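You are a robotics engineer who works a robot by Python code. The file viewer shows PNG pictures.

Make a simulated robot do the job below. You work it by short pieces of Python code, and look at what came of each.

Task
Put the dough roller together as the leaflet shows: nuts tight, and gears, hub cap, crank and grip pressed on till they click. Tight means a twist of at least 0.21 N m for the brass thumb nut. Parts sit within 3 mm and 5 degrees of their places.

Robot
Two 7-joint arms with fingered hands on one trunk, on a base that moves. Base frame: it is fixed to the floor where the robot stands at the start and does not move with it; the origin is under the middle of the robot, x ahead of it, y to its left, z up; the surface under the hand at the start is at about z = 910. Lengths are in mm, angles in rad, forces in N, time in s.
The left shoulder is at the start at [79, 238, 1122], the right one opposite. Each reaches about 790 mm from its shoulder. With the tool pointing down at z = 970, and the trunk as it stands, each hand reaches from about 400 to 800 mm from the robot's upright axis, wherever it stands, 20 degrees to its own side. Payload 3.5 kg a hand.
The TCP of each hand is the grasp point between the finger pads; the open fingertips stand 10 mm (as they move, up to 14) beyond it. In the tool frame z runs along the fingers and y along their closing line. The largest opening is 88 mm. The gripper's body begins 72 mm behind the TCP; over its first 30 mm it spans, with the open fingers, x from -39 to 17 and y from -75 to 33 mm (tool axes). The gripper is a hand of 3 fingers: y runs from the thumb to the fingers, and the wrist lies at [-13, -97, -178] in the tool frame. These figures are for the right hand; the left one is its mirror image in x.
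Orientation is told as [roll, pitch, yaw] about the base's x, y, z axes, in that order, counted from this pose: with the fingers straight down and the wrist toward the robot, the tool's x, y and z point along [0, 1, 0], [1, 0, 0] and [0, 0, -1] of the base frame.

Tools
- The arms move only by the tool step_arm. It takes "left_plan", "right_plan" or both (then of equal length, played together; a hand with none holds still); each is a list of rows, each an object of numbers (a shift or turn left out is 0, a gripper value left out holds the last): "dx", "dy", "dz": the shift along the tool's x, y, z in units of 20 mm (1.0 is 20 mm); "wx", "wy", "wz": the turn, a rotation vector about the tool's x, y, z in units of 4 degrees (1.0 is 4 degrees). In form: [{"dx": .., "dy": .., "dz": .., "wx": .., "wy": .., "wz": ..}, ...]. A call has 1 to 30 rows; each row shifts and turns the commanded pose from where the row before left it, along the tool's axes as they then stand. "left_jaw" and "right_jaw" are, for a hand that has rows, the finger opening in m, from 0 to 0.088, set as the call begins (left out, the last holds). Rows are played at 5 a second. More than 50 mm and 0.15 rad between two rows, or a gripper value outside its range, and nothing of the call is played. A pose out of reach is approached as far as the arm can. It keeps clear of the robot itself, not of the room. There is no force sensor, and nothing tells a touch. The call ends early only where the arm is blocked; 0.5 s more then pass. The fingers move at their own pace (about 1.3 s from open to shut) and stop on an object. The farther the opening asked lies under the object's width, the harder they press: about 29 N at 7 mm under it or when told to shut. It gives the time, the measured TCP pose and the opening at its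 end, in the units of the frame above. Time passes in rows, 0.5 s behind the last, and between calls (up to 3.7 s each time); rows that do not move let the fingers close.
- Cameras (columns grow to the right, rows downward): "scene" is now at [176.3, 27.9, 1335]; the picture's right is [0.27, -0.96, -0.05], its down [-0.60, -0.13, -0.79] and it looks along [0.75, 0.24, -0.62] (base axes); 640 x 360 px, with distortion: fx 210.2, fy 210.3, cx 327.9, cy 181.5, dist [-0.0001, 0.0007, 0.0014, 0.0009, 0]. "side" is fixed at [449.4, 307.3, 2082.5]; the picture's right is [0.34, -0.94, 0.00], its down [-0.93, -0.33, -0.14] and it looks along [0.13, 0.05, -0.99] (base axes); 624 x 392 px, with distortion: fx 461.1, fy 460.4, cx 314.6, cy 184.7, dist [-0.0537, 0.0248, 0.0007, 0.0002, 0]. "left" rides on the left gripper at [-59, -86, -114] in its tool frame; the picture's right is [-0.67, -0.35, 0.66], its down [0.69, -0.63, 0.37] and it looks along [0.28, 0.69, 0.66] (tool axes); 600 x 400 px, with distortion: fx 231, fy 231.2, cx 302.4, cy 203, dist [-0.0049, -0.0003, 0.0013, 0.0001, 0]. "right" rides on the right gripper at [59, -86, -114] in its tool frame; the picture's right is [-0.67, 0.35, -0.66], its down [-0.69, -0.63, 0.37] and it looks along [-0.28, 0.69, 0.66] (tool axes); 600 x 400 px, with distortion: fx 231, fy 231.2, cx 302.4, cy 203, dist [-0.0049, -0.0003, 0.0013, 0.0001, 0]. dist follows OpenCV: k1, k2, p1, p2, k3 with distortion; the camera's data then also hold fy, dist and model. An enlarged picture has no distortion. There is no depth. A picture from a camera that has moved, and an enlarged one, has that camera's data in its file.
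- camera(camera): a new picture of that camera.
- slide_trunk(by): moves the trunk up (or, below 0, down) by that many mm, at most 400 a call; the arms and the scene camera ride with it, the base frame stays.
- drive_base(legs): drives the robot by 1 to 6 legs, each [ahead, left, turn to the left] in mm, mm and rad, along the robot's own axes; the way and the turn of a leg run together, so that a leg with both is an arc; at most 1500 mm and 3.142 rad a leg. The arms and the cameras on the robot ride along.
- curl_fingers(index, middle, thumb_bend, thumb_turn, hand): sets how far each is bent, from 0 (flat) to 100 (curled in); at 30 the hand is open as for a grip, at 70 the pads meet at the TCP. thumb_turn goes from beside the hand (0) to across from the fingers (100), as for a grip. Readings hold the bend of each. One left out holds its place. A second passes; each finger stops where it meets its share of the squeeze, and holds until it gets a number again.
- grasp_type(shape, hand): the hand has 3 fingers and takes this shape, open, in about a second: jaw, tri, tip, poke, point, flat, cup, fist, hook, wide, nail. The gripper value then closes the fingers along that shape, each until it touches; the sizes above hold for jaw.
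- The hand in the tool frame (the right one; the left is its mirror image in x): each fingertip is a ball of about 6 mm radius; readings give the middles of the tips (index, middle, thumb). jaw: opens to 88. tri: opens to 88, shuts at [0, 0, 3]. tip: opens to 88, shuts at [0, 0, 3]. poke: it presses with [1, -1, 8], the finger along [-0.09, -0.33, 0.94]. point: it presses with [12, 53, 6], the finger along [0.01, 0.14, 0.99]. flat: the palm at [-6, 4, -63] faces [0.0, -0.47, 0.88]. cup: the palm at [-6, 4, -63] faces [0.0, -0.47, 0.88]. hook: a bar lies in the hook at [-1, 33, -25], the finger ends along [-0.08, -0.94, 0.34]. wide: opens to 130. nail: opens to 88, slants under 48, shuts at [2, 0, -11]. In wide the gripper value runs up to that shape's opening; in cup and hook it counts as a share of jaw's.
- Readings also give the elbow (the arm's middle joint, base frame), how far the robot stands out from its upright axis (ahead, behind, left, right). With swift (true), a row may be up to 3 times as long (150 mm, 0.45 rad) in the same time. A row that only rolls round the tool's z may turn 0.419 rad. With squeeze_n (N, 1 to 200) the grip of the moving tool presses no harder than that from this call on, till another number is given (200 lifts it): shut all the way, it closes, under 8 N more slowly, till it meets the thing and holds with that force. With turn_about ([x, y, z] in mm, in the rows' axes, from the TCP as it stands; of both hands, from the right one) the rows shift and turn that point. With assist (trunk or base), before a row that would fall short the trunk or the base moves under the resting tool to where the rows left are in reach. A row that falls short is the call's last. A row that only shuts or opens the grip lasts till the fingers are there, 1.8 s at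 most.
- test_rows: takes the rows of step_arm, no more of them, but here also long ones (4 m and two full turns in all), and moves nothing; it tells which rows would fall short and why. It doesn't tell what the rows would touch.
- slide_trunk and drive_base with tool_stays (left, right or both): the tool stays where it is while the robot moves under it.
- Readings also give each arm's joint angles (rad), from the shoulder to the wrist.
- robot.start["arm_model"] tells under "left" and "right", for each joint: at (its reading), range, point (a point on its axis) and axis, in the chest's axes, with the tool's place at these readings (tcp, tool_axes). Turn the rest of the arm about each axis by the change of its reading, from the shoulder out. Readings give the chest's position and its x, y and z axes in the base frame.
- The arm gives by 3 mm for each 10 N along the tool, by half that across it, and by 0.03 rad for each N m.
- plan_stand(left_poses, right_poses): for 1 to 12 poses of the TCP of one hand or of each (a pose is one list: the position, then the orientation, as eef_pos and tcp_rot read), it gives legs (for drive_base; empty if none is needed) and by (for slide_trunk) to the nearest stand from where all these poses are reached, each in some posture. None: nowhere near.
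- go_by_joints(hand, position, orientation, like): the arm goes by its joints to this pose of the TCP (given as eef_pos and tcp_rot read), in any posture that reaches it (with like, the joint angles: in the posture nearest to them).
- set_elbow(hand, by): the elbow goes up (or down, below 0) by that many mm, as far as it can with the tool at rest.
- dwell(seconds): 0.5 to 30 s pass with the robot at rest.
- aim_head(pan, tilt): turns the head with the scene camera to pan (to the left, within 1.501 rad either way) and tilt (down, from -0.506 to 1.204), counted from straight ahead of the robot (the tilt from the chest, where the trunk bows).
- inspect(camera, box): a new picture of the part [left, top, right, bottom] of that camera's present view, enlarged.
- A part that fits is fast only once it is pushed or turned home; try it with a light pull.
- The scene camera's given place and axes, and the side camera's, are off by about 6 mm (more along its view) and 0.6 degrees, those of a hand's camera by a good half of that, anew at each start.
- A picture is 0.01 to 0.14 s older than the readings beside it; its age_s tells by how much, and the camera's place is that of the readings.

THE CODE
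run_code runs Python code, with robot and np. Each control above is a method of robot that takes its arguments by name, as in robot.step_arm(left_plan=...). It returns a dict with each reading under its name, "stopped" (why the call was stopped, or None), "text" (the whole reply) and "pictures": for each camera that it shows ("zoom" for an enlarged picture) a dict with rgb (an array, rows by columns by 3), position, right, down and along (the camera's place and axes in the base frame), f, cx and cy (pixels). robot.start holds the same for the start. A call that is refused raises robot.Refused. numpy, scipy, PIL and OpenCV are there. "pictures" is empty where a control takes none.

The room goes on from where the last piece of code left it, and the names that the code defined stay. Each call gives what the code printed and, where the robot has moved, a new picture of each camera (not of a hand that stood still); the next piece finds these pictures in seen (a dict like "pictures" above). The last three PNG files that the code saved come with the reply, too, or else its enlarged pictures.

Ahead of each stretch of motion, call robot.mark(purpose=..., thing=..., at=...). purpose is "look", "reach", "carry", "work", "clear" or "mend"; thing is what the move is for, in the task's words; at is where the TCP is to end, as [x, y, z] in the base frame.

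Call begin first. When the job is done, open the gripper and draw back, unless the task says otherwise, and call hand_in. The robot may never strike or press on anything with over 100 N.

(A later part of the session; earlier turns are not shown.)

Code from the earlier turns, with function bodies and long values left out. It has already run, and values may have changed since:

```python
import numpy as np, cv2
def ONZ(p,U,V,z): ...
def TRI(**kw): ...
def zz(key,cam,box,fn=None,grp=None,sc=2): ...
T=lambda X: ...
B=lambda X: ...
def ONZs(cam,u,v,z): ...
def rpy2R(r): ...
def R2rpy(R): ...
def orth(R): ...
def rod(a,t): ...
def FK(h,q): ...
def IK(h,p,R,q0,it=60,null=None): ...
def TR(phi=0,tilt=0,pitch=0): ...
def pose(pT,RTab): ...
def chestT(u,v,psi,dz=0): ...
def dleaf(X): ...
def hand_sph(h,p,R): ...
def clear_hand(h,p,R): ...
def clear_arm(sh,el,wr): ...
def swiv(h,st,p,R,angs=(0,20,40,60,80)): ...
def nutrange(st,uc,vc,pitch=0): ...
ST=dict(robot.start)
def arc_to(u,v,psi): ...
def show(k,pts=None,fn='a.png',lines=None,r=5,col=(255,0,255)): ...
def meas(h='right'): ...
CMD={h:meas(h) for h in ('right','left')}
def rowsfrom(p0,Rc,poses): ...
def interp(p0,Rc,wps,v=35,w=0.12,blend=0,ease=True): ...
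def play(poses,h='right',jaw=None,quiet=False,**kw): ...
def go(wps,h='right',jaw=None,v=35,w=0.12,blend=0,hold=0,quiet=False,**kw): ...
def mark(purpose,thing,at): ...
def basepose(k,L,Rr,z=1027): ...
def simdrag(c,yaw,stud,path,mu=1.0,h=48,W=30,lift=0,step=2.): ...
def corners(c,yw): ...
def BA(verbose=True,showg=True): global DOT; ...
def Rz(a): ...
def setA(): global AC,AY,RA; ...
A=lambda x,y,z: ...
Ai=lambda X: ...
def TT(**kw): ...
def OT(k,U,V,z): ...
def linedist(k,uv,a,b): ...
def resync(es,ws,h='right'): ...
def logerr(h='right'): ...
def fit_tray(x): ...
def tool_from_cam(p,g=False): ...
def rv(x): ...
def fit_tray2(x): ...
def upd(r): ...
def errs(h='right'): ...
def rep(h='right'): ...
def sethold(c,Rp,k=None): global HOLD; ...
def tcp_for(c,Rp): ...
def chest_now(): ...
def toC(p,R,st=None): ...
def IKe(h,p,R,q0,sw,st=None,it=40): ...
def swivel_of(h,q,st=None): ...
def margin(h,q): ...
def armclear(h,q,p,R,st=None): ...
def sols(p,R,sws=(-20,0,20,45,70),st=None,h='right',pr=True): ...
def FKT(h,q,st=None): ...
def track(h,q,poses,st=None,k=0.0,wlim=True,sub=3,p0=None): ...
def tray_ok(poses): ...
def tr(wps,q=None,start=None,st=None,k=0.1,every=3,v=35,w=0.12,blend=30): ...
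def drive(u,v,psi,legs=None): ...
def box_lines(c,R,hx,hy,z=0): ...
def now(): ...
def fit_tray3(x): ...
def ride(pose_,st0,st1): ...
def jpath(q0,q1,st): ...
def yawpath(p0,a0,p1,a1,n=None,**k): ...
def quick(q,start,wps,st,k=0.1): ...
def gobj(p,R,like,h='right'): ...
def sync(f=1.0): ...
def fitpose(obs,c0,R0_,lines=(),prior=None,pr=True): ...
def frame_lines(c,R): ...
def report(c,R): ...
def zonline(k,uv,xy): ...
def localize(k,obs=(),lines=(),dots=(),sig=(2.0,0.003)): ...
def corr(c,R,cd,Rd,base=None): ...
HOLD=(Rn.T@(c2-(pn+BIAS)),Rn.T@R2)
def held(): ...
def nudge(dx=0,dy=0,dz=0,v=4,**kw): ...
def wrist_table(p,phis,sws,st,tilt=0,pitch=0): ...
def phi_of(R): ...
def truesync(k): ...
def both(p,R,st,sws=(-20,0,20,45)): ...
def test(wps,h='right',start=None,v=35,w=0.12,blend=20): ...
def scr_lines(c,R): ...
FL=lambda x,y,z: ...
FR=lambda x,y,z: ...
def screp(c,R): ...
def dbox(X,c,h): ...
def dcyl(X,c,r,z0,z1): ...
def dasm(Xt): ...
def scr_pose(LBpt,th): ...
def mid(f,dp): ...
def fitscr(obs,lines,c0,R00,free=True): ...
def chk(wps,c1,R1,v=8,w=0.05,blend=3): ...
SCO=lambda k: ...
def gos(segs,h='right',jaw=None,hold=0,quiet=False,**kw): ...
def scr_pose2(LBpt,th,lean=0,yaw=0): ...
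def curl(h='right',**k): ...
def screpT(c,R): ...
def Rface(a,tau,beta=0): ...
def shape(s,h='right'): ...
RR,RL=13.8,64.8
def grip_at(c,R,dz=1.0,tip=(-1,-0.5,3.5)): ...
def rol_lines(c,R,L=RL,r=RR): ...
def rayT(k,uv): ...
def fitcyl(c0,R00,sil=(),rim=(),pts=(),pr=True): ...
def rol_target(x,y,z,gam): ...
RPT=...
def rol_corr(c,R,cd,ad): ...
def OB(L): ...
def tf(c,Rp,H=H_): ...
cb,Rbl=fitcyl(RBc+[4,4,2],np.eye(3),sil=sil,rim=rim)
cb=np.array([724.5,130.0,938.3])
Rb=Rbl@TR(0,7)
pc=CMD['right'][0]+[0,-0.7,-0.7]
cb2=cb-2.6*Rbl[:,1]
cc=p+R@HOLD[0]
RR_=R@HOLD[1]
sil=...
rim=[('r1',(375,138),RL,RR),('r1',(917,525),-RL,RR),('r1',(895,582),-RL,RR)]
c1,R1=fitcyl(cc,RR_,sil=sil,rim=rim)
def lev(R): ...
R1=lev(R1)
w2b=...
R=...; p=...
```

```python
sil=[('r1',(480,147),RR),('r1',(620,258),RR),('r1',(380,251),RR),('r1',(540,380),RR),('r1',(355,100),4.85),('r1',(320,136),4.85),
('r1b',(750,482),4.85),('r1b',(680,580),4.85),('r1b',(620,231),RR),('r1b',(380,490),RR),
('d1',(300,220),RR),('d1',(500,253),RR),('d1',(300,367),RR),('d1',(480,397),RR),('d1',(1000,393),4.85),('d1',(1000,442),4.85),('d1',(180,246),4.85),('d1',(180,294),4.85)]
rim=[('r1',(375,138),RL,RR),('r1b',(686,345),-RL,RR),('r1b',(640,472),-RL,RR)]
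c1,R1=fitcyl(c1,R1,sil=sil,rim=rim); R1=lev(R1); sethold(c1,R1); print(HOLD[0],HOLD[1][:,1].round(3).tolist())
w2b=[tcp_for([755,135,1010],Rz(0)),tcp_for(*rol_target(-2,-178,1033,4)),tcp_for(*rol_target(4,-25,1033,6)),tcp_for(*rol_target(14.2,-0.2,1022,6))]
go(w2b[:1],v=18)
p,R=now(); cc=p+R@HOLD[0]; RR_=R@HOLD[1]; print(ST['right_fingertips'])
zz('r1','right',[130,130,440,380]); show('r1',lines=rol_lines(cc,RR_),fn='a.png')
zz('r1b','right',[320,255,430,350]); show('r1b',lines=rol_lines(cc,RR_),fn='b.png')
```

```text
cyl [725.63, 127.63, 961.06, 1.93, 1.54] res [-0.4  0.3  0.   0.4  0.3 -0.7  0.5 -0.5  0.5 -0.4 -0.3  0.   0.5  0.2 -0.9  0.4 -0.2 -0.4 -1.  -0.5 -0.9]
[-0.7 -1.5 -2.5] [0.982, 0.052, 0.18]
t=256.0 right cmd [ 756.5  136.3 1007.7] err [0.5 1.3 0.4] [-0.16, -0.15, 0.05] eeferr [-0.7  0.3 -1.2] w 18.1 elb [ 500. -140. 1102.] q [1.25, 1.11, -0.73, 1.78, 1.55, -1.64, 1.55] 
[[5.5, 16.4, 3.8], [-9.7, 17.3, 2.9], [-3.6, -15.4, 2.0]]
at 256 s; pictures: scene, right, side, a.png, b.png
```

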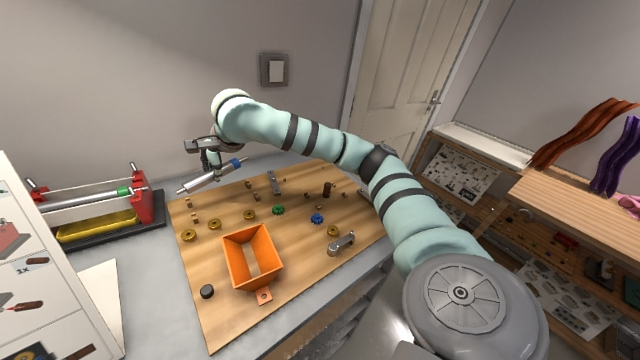

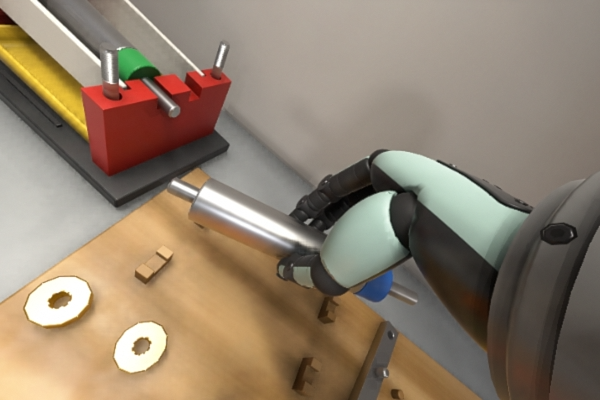

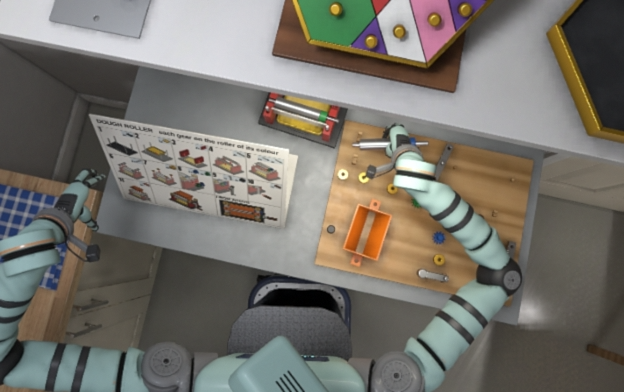

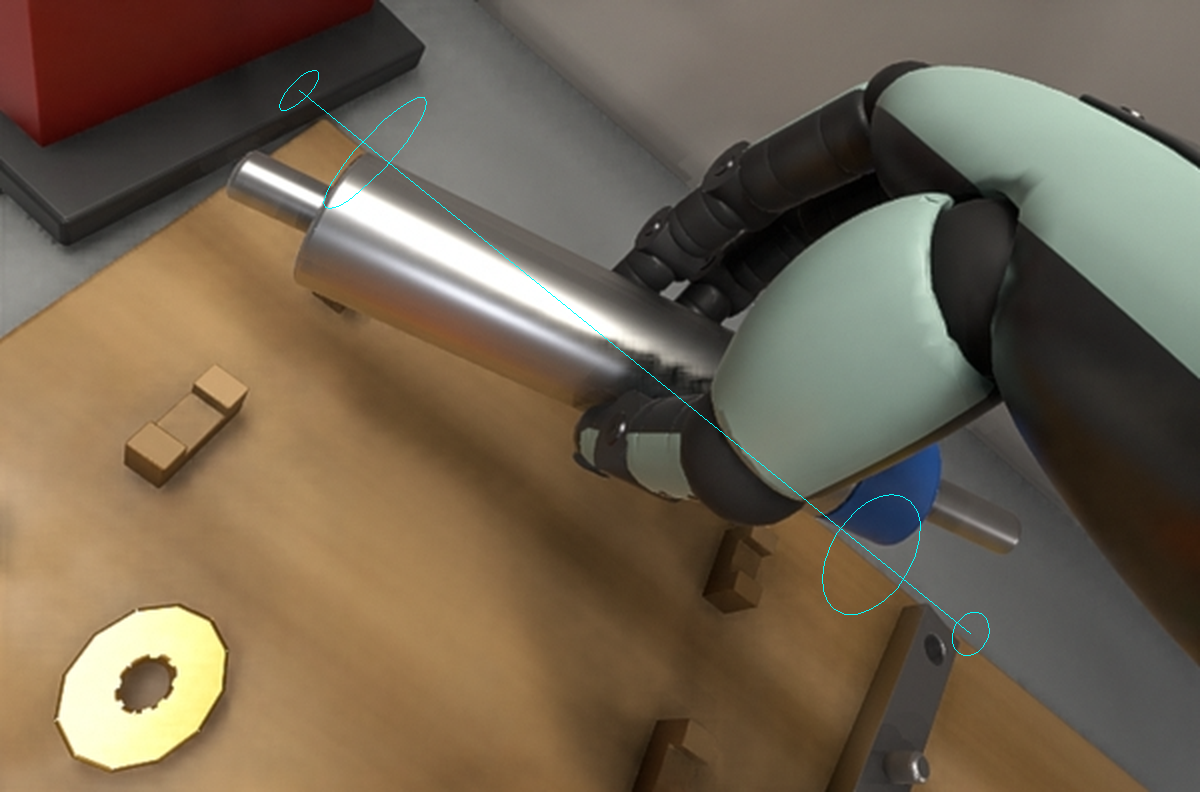

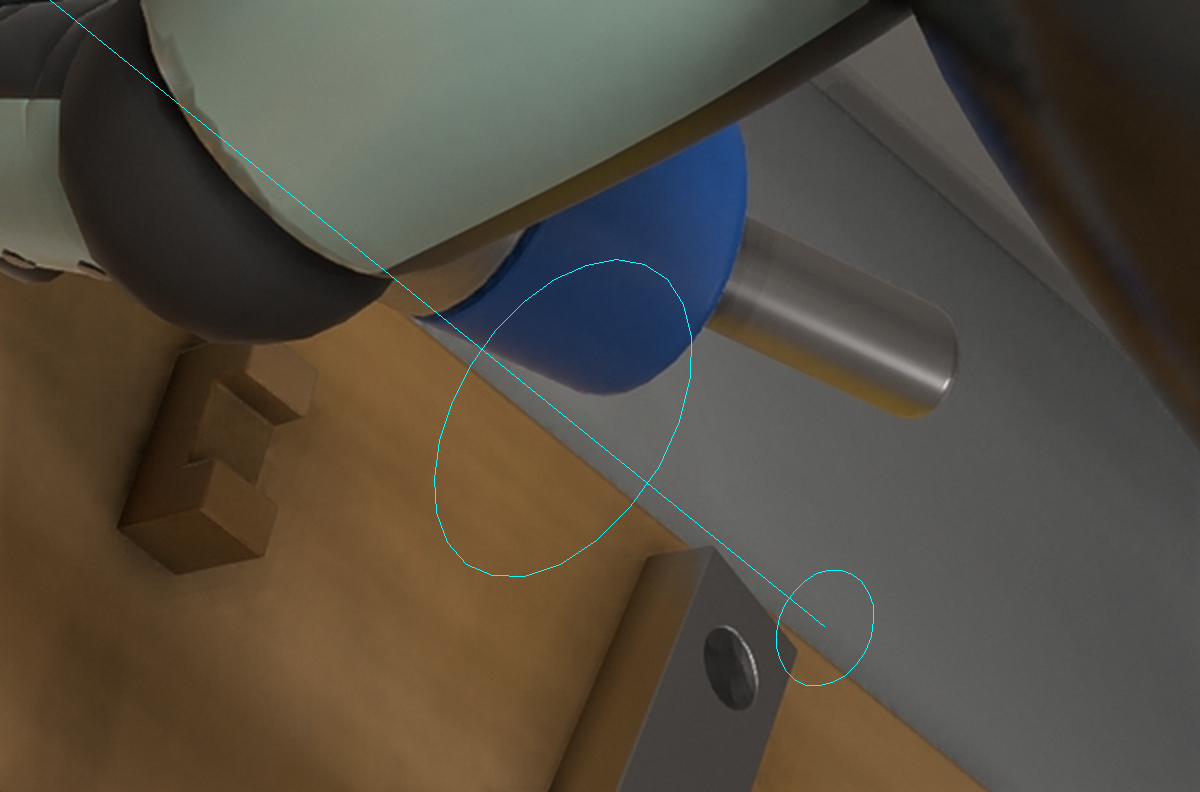

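```python
r=robot.camera(camera='right'); print(r['text'][:300]); print(r.get('right_fingertips'),r.get('t'))
zz('r1a','right',[150,150,300,270]); show('r1a',fn='a.png')
zz('r1b','right',[330,240,440,335]); show('r1b',fn='b.png')
zz('d1','side',[345,120,435,180]); show('d1',fn='c.png')
```

```text
taken
None None
at 256 s; pictures: a.png, b.png, c.png
```

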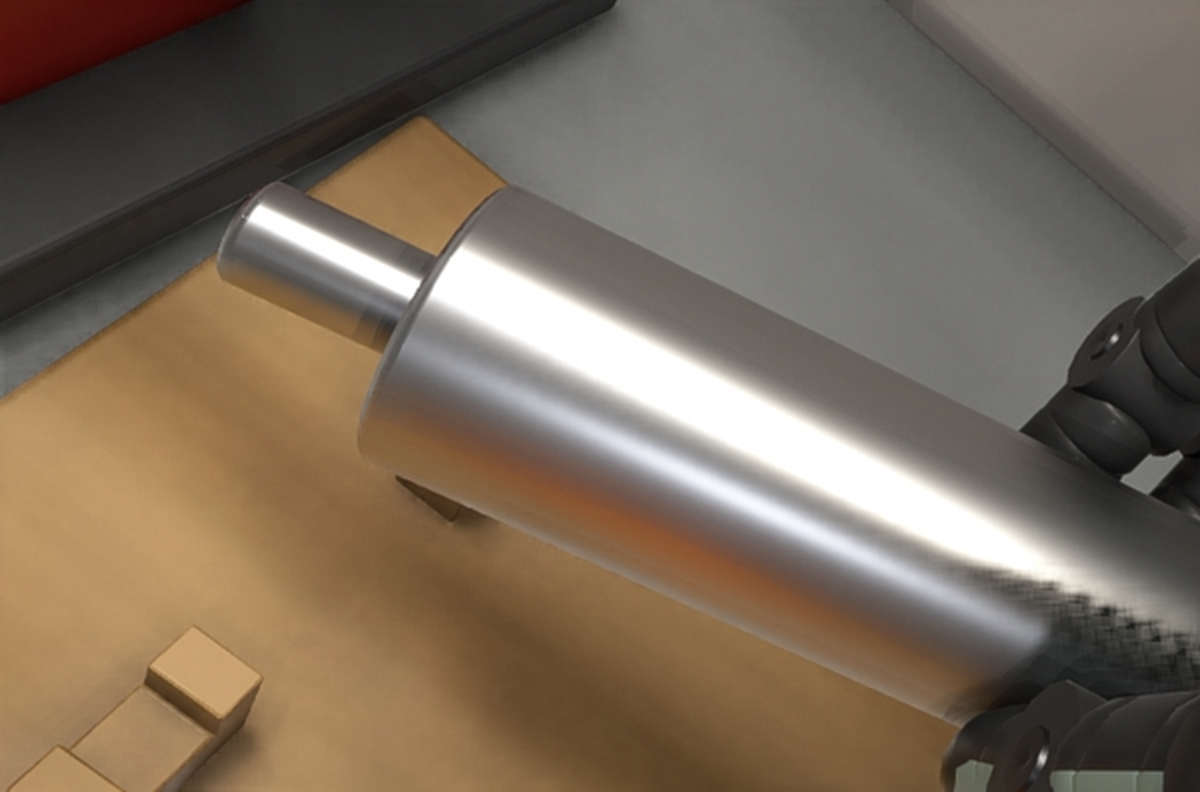

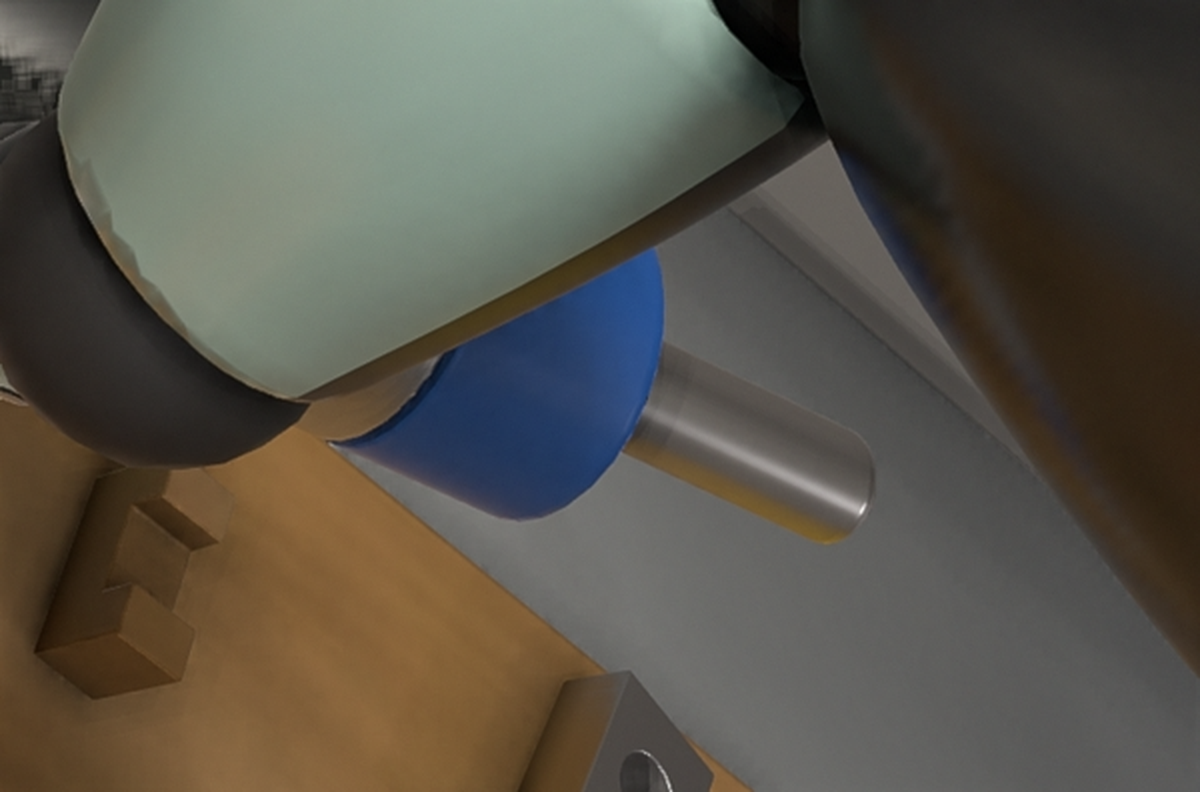

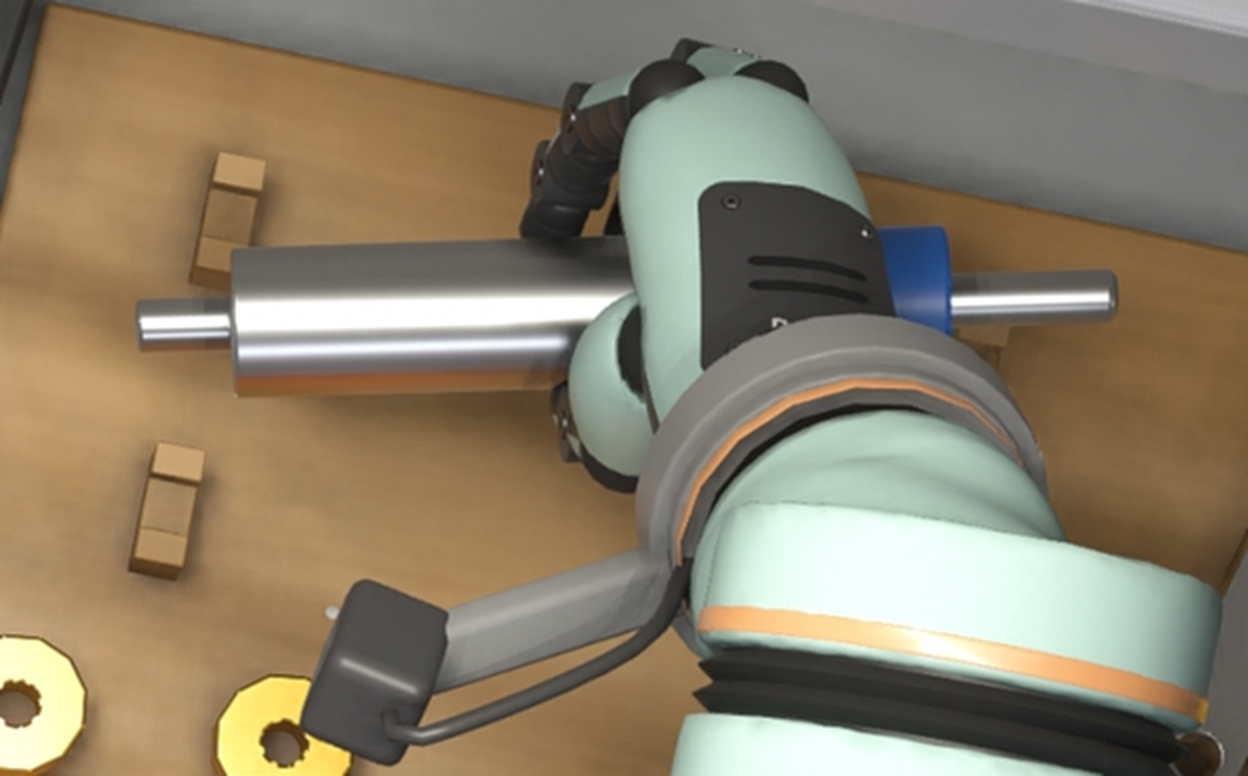

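```python
sil=[('r1a',(600,228),RR),('r1a',(950,397),RR),('r1a',(500,522),RR),('r1a',(900,695),RR),('r1a',(380,229),4.85),('r1a',(300,314),4.85),
('r1b',(770,392),4.85),('r1b',(720,500),4.85),('r1b',(430,487),RR),
('d1',(300,247),RR),('d1',(500,240),RR),('d1',(300,395),RR),('d1',(520,388),RR),('d1',(1040,271),4.85),('d1',(1040,321),4.85),('d1',(190,299),4.85),('d1',(190,350),4.85),('d1',(910,227),RR)]
rim=[('r1a',(403,315),RL,RR),('r1b',(663,310),-RL,RR),('r1b',(625,445),-RL,RR),('d1',(231,322),RL,RR),('d1',(951,300),-RL,RR)]
c1,R1=fitcyl(cc,Rz(12)@RR_,sil=sil,rim=rim); R1=lev(R1); print(c1,R1[:,1].round(3).tolist())
sethold(c1,R1); print(HOLD[0],HOLD[1][:,1].round(3).tolist())
p,R=now()
for t in ST['right_fingertips']: print(R1.T@(p+R@np.array(t)-c1))
show('r1a',lines=rol_lines(c1,R1),fn='a.png');show('d1',lines=rol_lines(c1,R1),fn='b.png')
```

```text
cyl [756.26, 135.8, 1010.75, -4.53, 0.98] res [-0.5 -0.  -0.3 -0.6 -0.  -0.3  0.3  0.2  0.  -0.2 -0.2 -0.1 -0.  -0.2 -0.3 -0.2 -0.1 -0.4 -0.  -0.1 -0.1 -0.1  0. ]
[ 756.3  135.8 1010.8] [-0.225, 0.971, -0.082]
[-1.2 -0.8 -3. ] [0.952, -0.173, 0.253]
[18.4  5.1 -5. ]
[16.6 -9.7 -8. ]
[-14.6   1.5  -5.3]
at 256 s; pictures: a.png, b.png
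```

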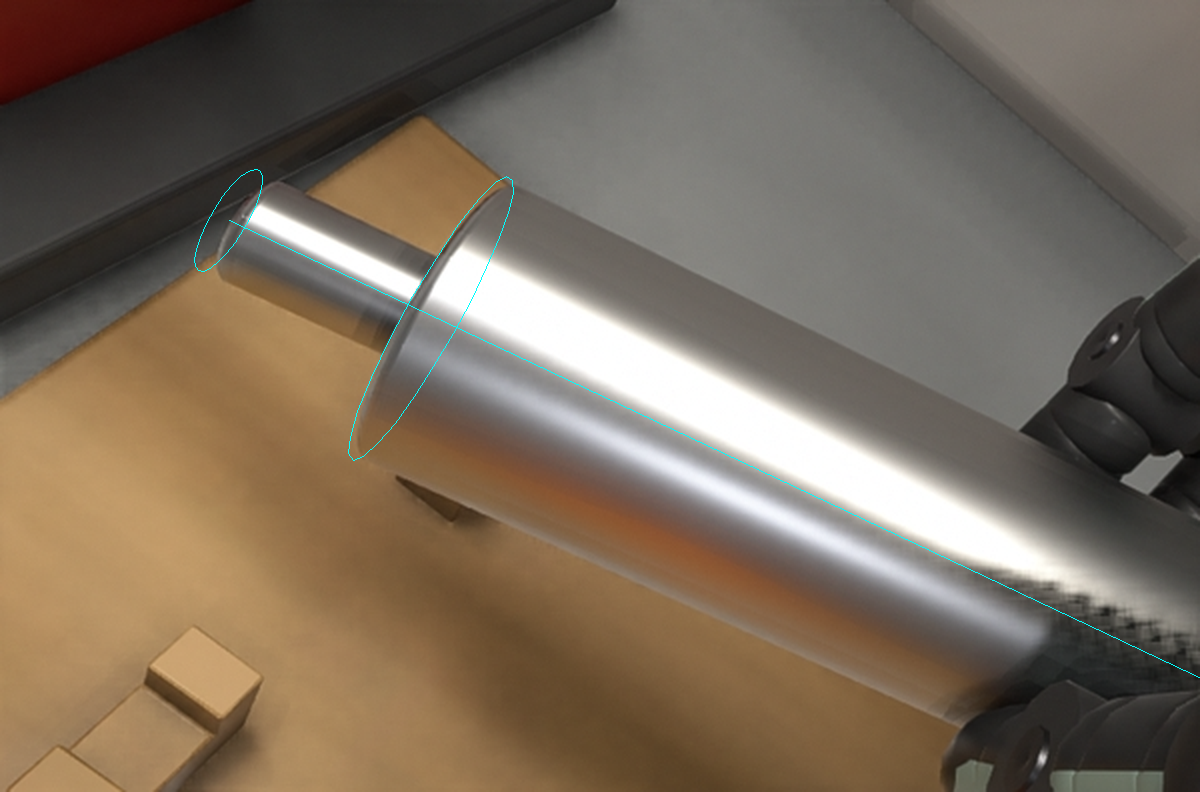

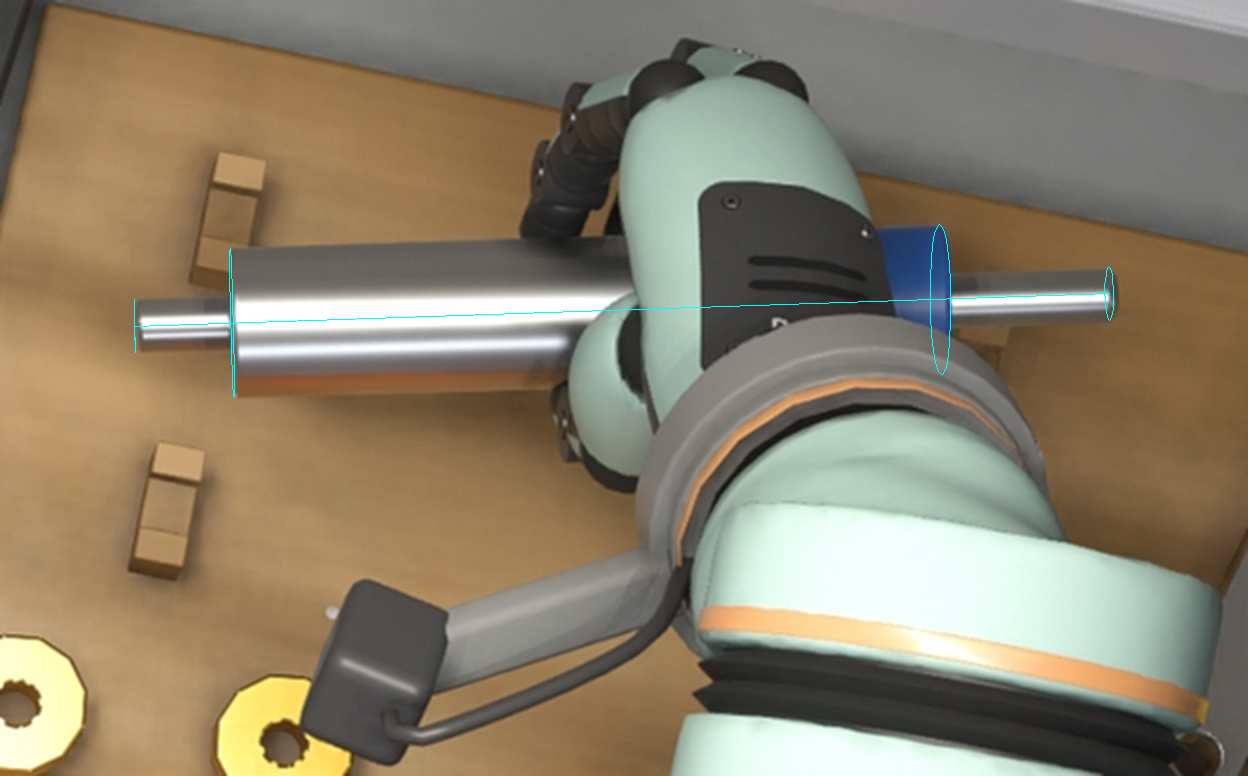

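```python
w2b=[tcp_for(*rol_target(-6,-180,1036,0)),tcp_for(*rol_target(2,-25,1038,0)),tcp_for(*rol_target(14.2,-0.2,1026,0))]
test(w2b,v=22,w=0.07,blend=10); tr(w2b+[tcp_for(*rol_target(14.2,-0.2,1009,0))],every=3,v=22,w=0.07,blend=10)
for p,R in interp(*CMD['right'],w2b,v=22,w=0.07,blend=10):
    X=p+(HOLD[0]+RPT@HOLD[1].T)@R.T; tips=p+np.array(ST['right_fingertips'])@R.T
    print(Ai(p).round(0),[float(x.min().round(0)) for x in dasm(X)],[float(x.min().round(0)) for x in dasm(tips)])
```

```text
15 rows: every row is in reach | hand clr 17
    k 0.0 e0.00 st0.17 c17 [1.7, 0.4, -1.0, 0.9, 1.3, -1.7, 1.8]
    k 0.1 e0.00 st0.17 c17 [1.7, 0.4, -1.0, 0.9, 1.3, -1.6, 1.9]
    k 0.3 e0.00 st0.17 c17 [1.7, 0.4, -1.0, 0.9, 1.3, -1.6, 1.9]
   0 [ 760.  140. 1010.] [1.27, 1.09, -0.75, 1.75, 1.53, -1.65, 1.58] e 0.0 sw -15 elb [ 506. -135. 1103.] clr 103
   3 [ 780.  163. 1025.] [1.39, 1.01, -0.83, 1.66, 1.51, -1.74, 1.83] e 0.0 sw -14 elb [ 524. -104. 1116.] clr 103
   6 [ 796.  203. 1034.] [1.5, 0.88, -0.91, 1.53, 1.49, -1.8, 1.99] e 0.0 sw -14 elb [ 541.  -61. 1126.] clr 81
   9 [ 806.  264. 1035.] [1.59, 0.7, -0.96, 1.35, 1.45, -1.8, 2.0] e 0.0 sw -14 elb [ 554.   -3. 1132.] clr 47
   12 [ 816.  325. 1035.] [1.67, 0.51, -0.98, 1.1, 1.38, -1.75, 1.96] e 0.0 sw -14 elb [ 554.   62. 1139.] clr 23
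   15 [ 831.  353. 1006.] [1.68, 0.37, -1.0, 0.88, 1.29, -1.61, 1.86] e 0.0 sw -15 elb [ 547.  101. 1130.] clr 15
   maxerr 0.0 maxstep 0.12 minclr 15
[ -33. -218. 1010.] [56.0, 61.0] [125.0, 133.0]
[ -27. -209. 1015.] [47.0, 50.0] [119.0, 127.0]
[ -21. -201. 1020.] [40.0, 42.0] [112.0, 122.0]
[ -15. -192. 1025.] [36.0, 36.0] [106.0, 116.0]
[  -9. -184. 1030.] [35.0, 34.0] [100.0, 106.0]
[  -5. -170. 1033.] [34.0, 34.0] [89.0, 93.0]
[  -3. -150. 1034.] [25.0, 26.0] [71.0, 74.0]
[  -2. -129. 1034.] [25.0, 24.0] [53.0, 54.0]
[  -1. -108. 1034.] [26.0, 26.0] [40.0, 37.0]
[  -0.  -87. 1035.] [26.0, 27.0] [34.0, 25.0]
[   1.  -66. 1035.] [26.0, 28.0] [32.0, 24.0]
[   2.  -45. 1035.] [26.0, 27.0] [34.0, 28.0]
[   4.  -25. 1034.] [26.0, 25.0] [44.0, 42.0]
[  11.   -7. 1028.] [19.0, 16.0] [54.0, 55.0]
[  15.    2. 1023.] [15.0, 15.0] [60.0, 62.0]
at 256 s; pictures: scene, side
```

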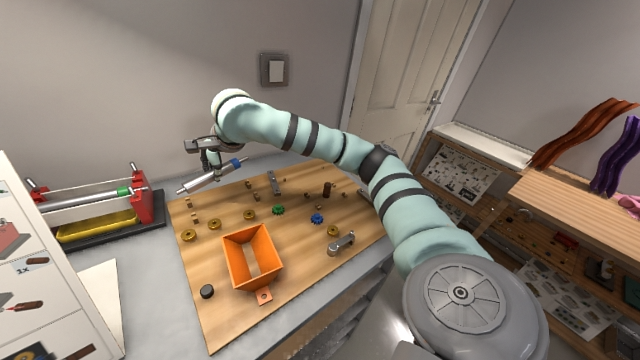

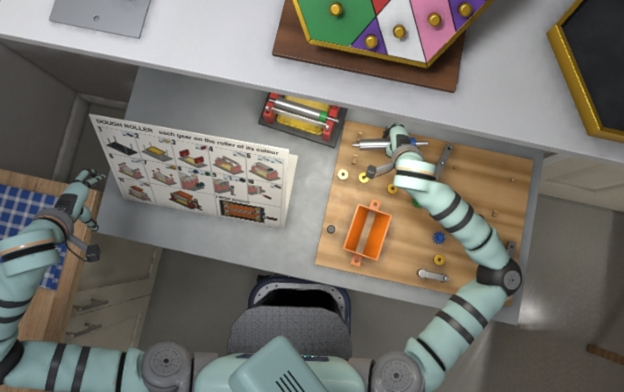

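```python
w2b=[tcp_for(*rol_target(-6,-180,1036,3)),tcp_for(*rol_target(2,-25,1038,3)),tcp_for(*rol_target(14.2,-0.2,1026,3))]
print(clear_hand('right',*w2b[-1]))
go(w2b[:1],v=22,w=0.07)
p,R=now(); cc=p+R@HOLD[0]; RR_=R@HOLD[1]; print(ST['right_fingertips'])
zz('r1','right',[130,130,440,380]); show('r1',lines=rol_lines(cc,RR_),fn='a.png')
```

```text
27.000460758252487
t=257.5 right cmd [ 791.6  176.3 1033.4] err [1.  2.1 1.2] [-0.25, -0.16, 0.05] eeferr [-2.2  2.4  0.4] w 18.6 elb [ 531.  -81. 1126.] q [1.46, 0.94, -0.85, 1.56, 1.58, -1.85, 1.96] 
[[11.6, 16.4, 3.0], [-10.3, 16.9, 2.4], [1.5, -16.9, 1.8]]
at 258 s; pictures: scene, right, side, a.png
```

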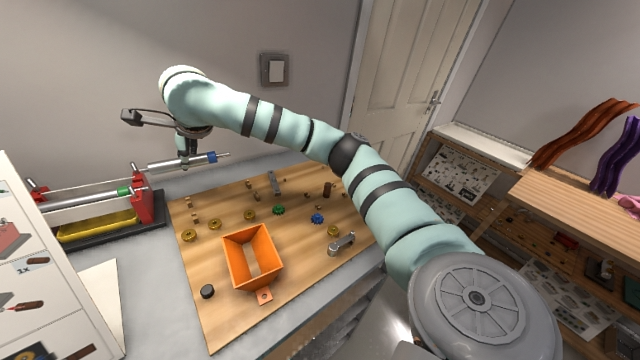

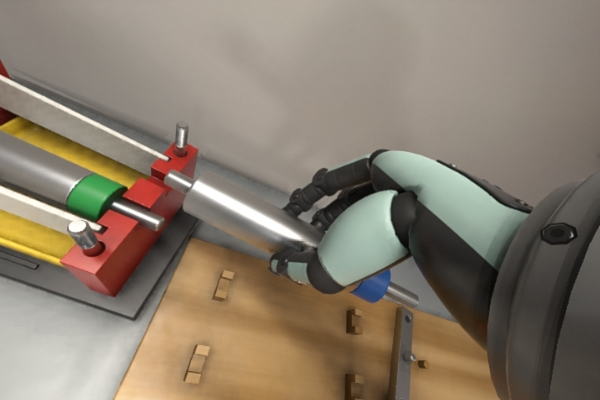

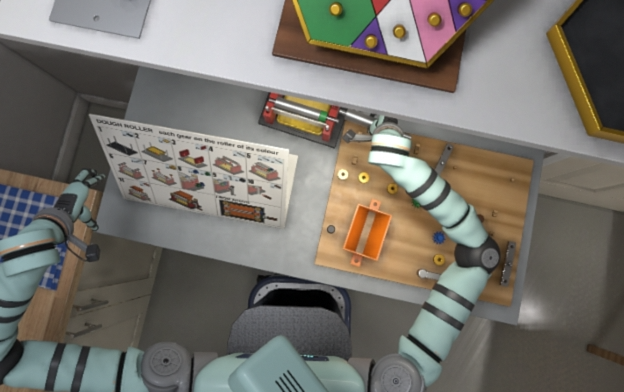

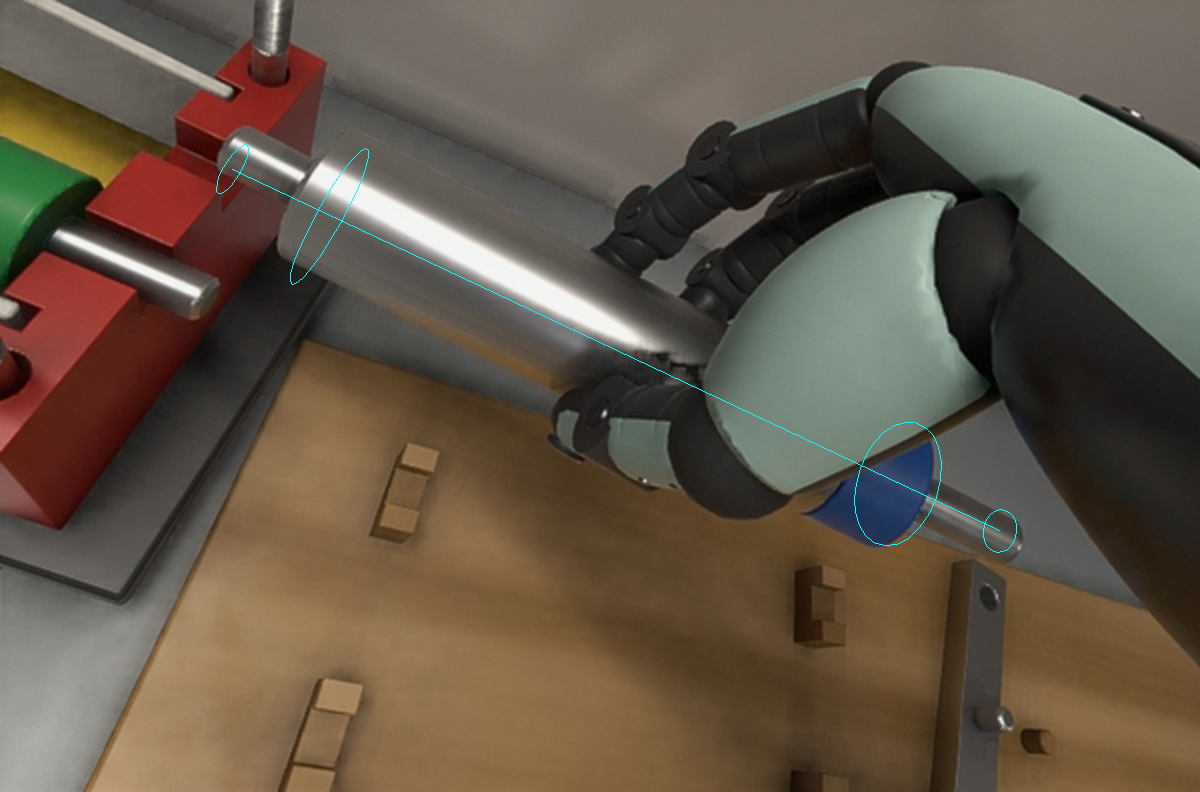

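```python
zz('r1a','right',[150,145,300,265]); show('r1a',fn='a.png')
zz('d1','side',[330,95,420,155]); show('d1',lines=rol_lines(cc,RR_),fn='b.png')
zz('s1','scene',[120,130,240,195]); show('s1',lines=rol_lines(cc,RR_),fn='c.png')
```

```text
at 258 s; pictures: a.png, b.png, c.png
```

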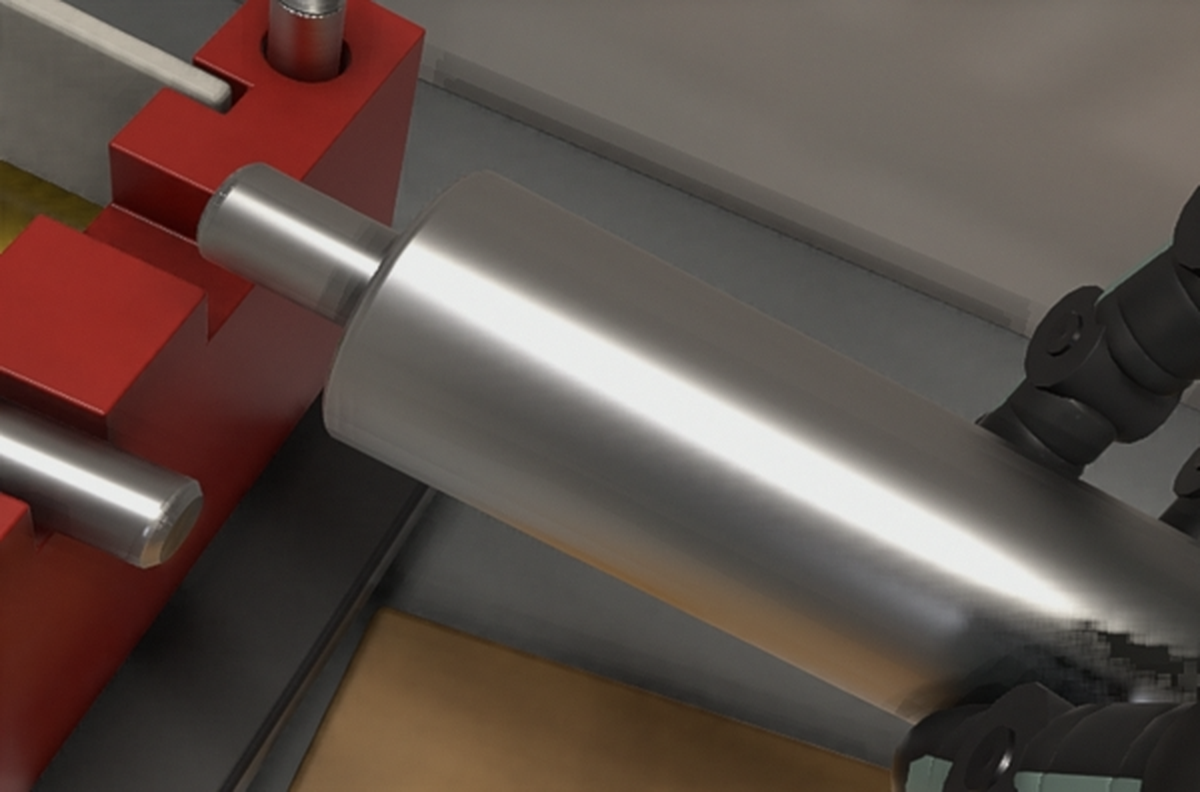

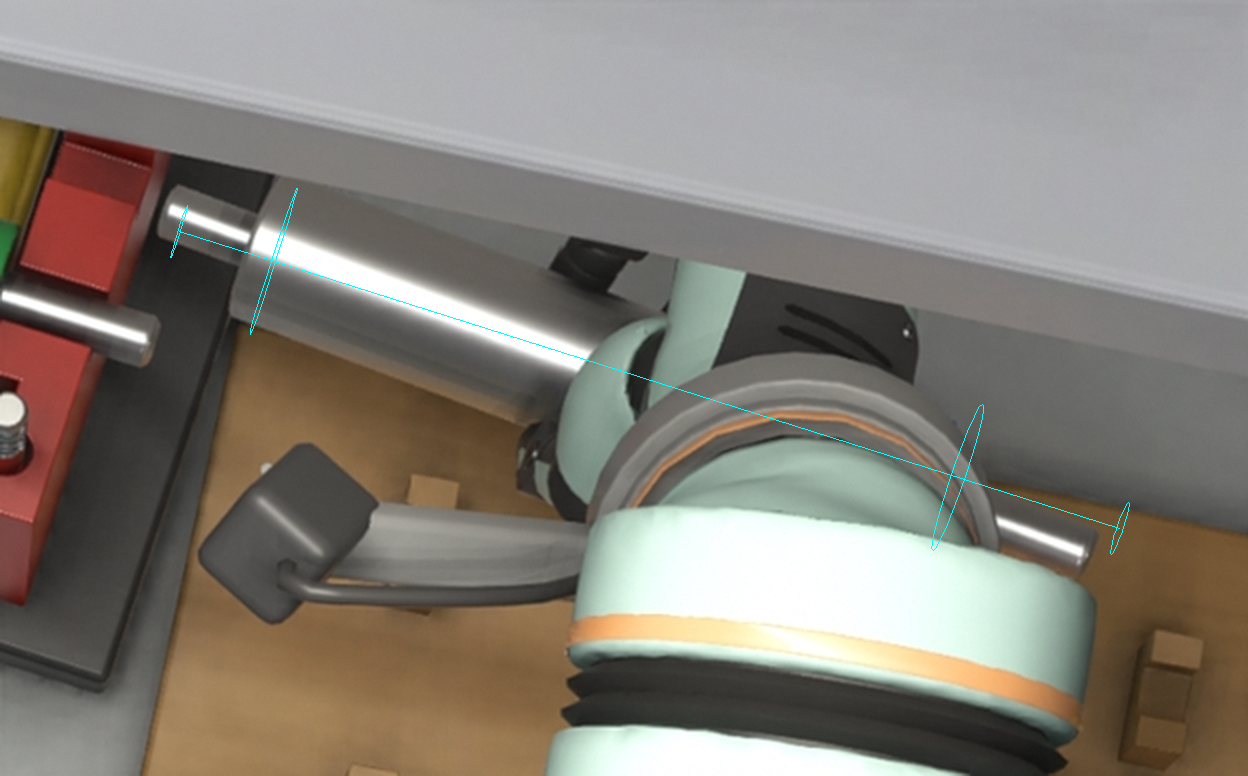

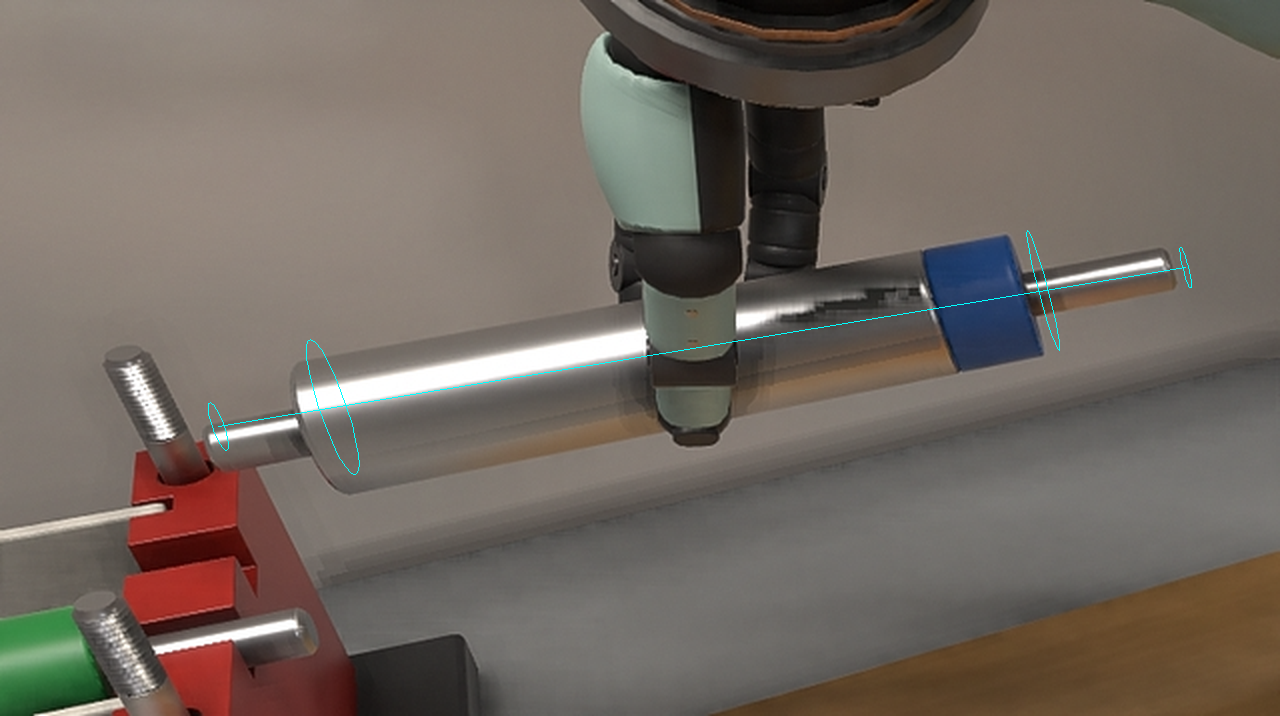

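```python
sil=[('r1a',(600,226),RR),('r1a',(950,408),RR),('r1a',(450,494),RR),('r1a',(850,688),RR),('r1a',(340,201),4.85),('r1a',(290,298),4.85),
('r1',(980,504),4.85),('r1',(960,545),4.85),('r1',(840,533),RR),
('d1',(420,219),RR),('d1',(620,299),RR),('d1',(300,342),RR),('d1',(480,410),RR),('d1',(1050,516),4.85),('d1',(1040,561),4.85),('d1',(220,198),4.85),('d1',(200,252),4.85),
('s1',(400,343),RR),('s1',(880,256),RR),('s1',(420,479),RR),('s1',(900,381),RR)]
rim=[('r1a',(372,288),RL,RR),('r1',(935,470),-RL,RR),('d1',(250,243),RL,RR)]
c1,R1=fitcyl(cc,RR_,sil=sil,rim=rim); R1=lev(R1); print(Ai(c1),(RA.T@R1[:,1]).round(3).tolist())
sethold(c1,R1); print(HOLD[0],HOLD[1][:,1].round(3).tolist())
p,R=now()
for t in ST['right_fingertips']: print(R1.T@(p+R@np.array(t)-c1))
w2b=[tcp_for(*rol_target(0,-120,1040,1)),tcp_for(*rol_target(4,-25,1039,0)),tcp_for(*rol_target(14.2,-0.2,1026,0))]
test(w2b,v=20,w=0.05,blend=10); print(clear_hand('right',*tcp_for(*rol_target(14.2,-0.2,1009,0))))
```

```text
cyl [792.08, 180.89, 1036.46, -4.02, -4.62] res [ 1.6  1.7 -1.3 -1.7  1.6 -1.5  1.2 -1.2 -1.4 -0.6 -1.5  1.3  1.3 -1.9  0.3 -0.7  1.4 -1.6 -1.1  1.4  0.7  0.4  0.  -0.3]
[  -5.  -173.6 1036.5] [0.076, 0.994, -0.078]
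[ 2.7 -1.3 -1.2] [0.942, -0.092, 0.322]
[18.4  8.1 -2.2]
[ 16.6 -12.7  -8.6]
[-15.7   1.3  -2.2]
11 rows: every row is in reach | hand clr 36
    k 0.0 e0.00 st0.14 c36 [1.7, 0.4, -0.9, 0.9, 1.3, -1.6, 1.8]
    k 0.1 e0.00 st0.14 c36 [1.7, 0.4, -0.9, 0.9, 1.4, -1.6, 1.8]
    k 0.3 e0.00 st0.14 c36 [1.7, 0.4, -0.9, 0.9, 1.4, -1.6, 1.8]
33.69960288796082
at 258 s; pictures: scene, side
```

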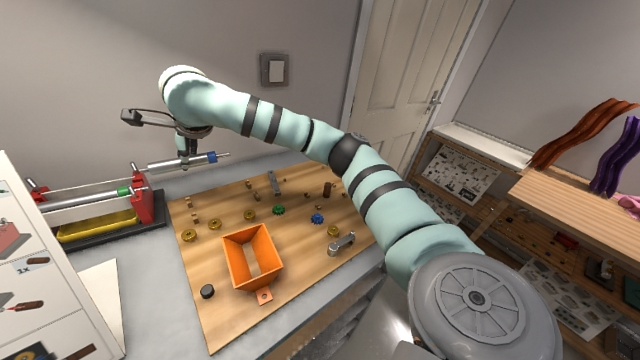

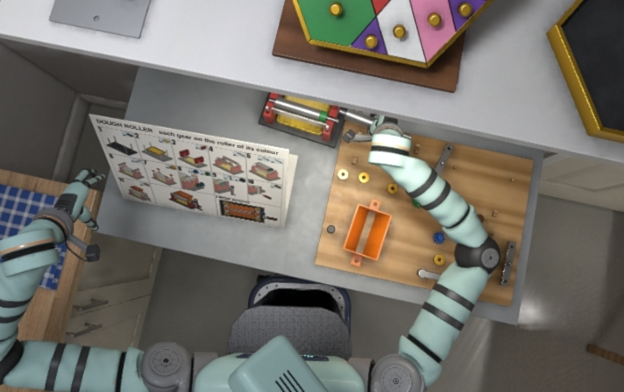

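```python
go(w2b,v=20,w=0.05,blend=10)
p,R=now(); cc=p+R@HOLD[0]; RR_=R@HOLD[1]; print(ST['right_fingertips'],Ai(cc))
zz('r1a','right',[120,130,270,290]); show('r1a',lines=rol_lines(cc,RR_),fn='a.png')
zz('r1b','right',[300,260,440,400]); show('r1b',lines=rol_lines(cc,RR_),fn='b.png')
zz('s1','scene',[15,130,165,230]); show('s1',lines=rol_lines(cc,RR_),fn='c.png')
```

```text
t=260.2 right cmd [ 830.2  349.  1024. ] err [ 2.   0.4 -1.2] [-0.15, -0.38, -0.18] eeferr [-0.1  2.1 -1.1] w 20.2 elb [ 553.   80. 1129.] q [1.66, 0.44, -0.91, 0.96, 1.35, -1.6, 1.78] 
[[0.3, 16.8, 3.0], [-10.1, 15.8, 2.4], [-1.7, -15.7, 1.6]] [  16.1    0.4 1024.8]
at 260 s; pictures: scene, right, side, a.png, b.png, c.png
```

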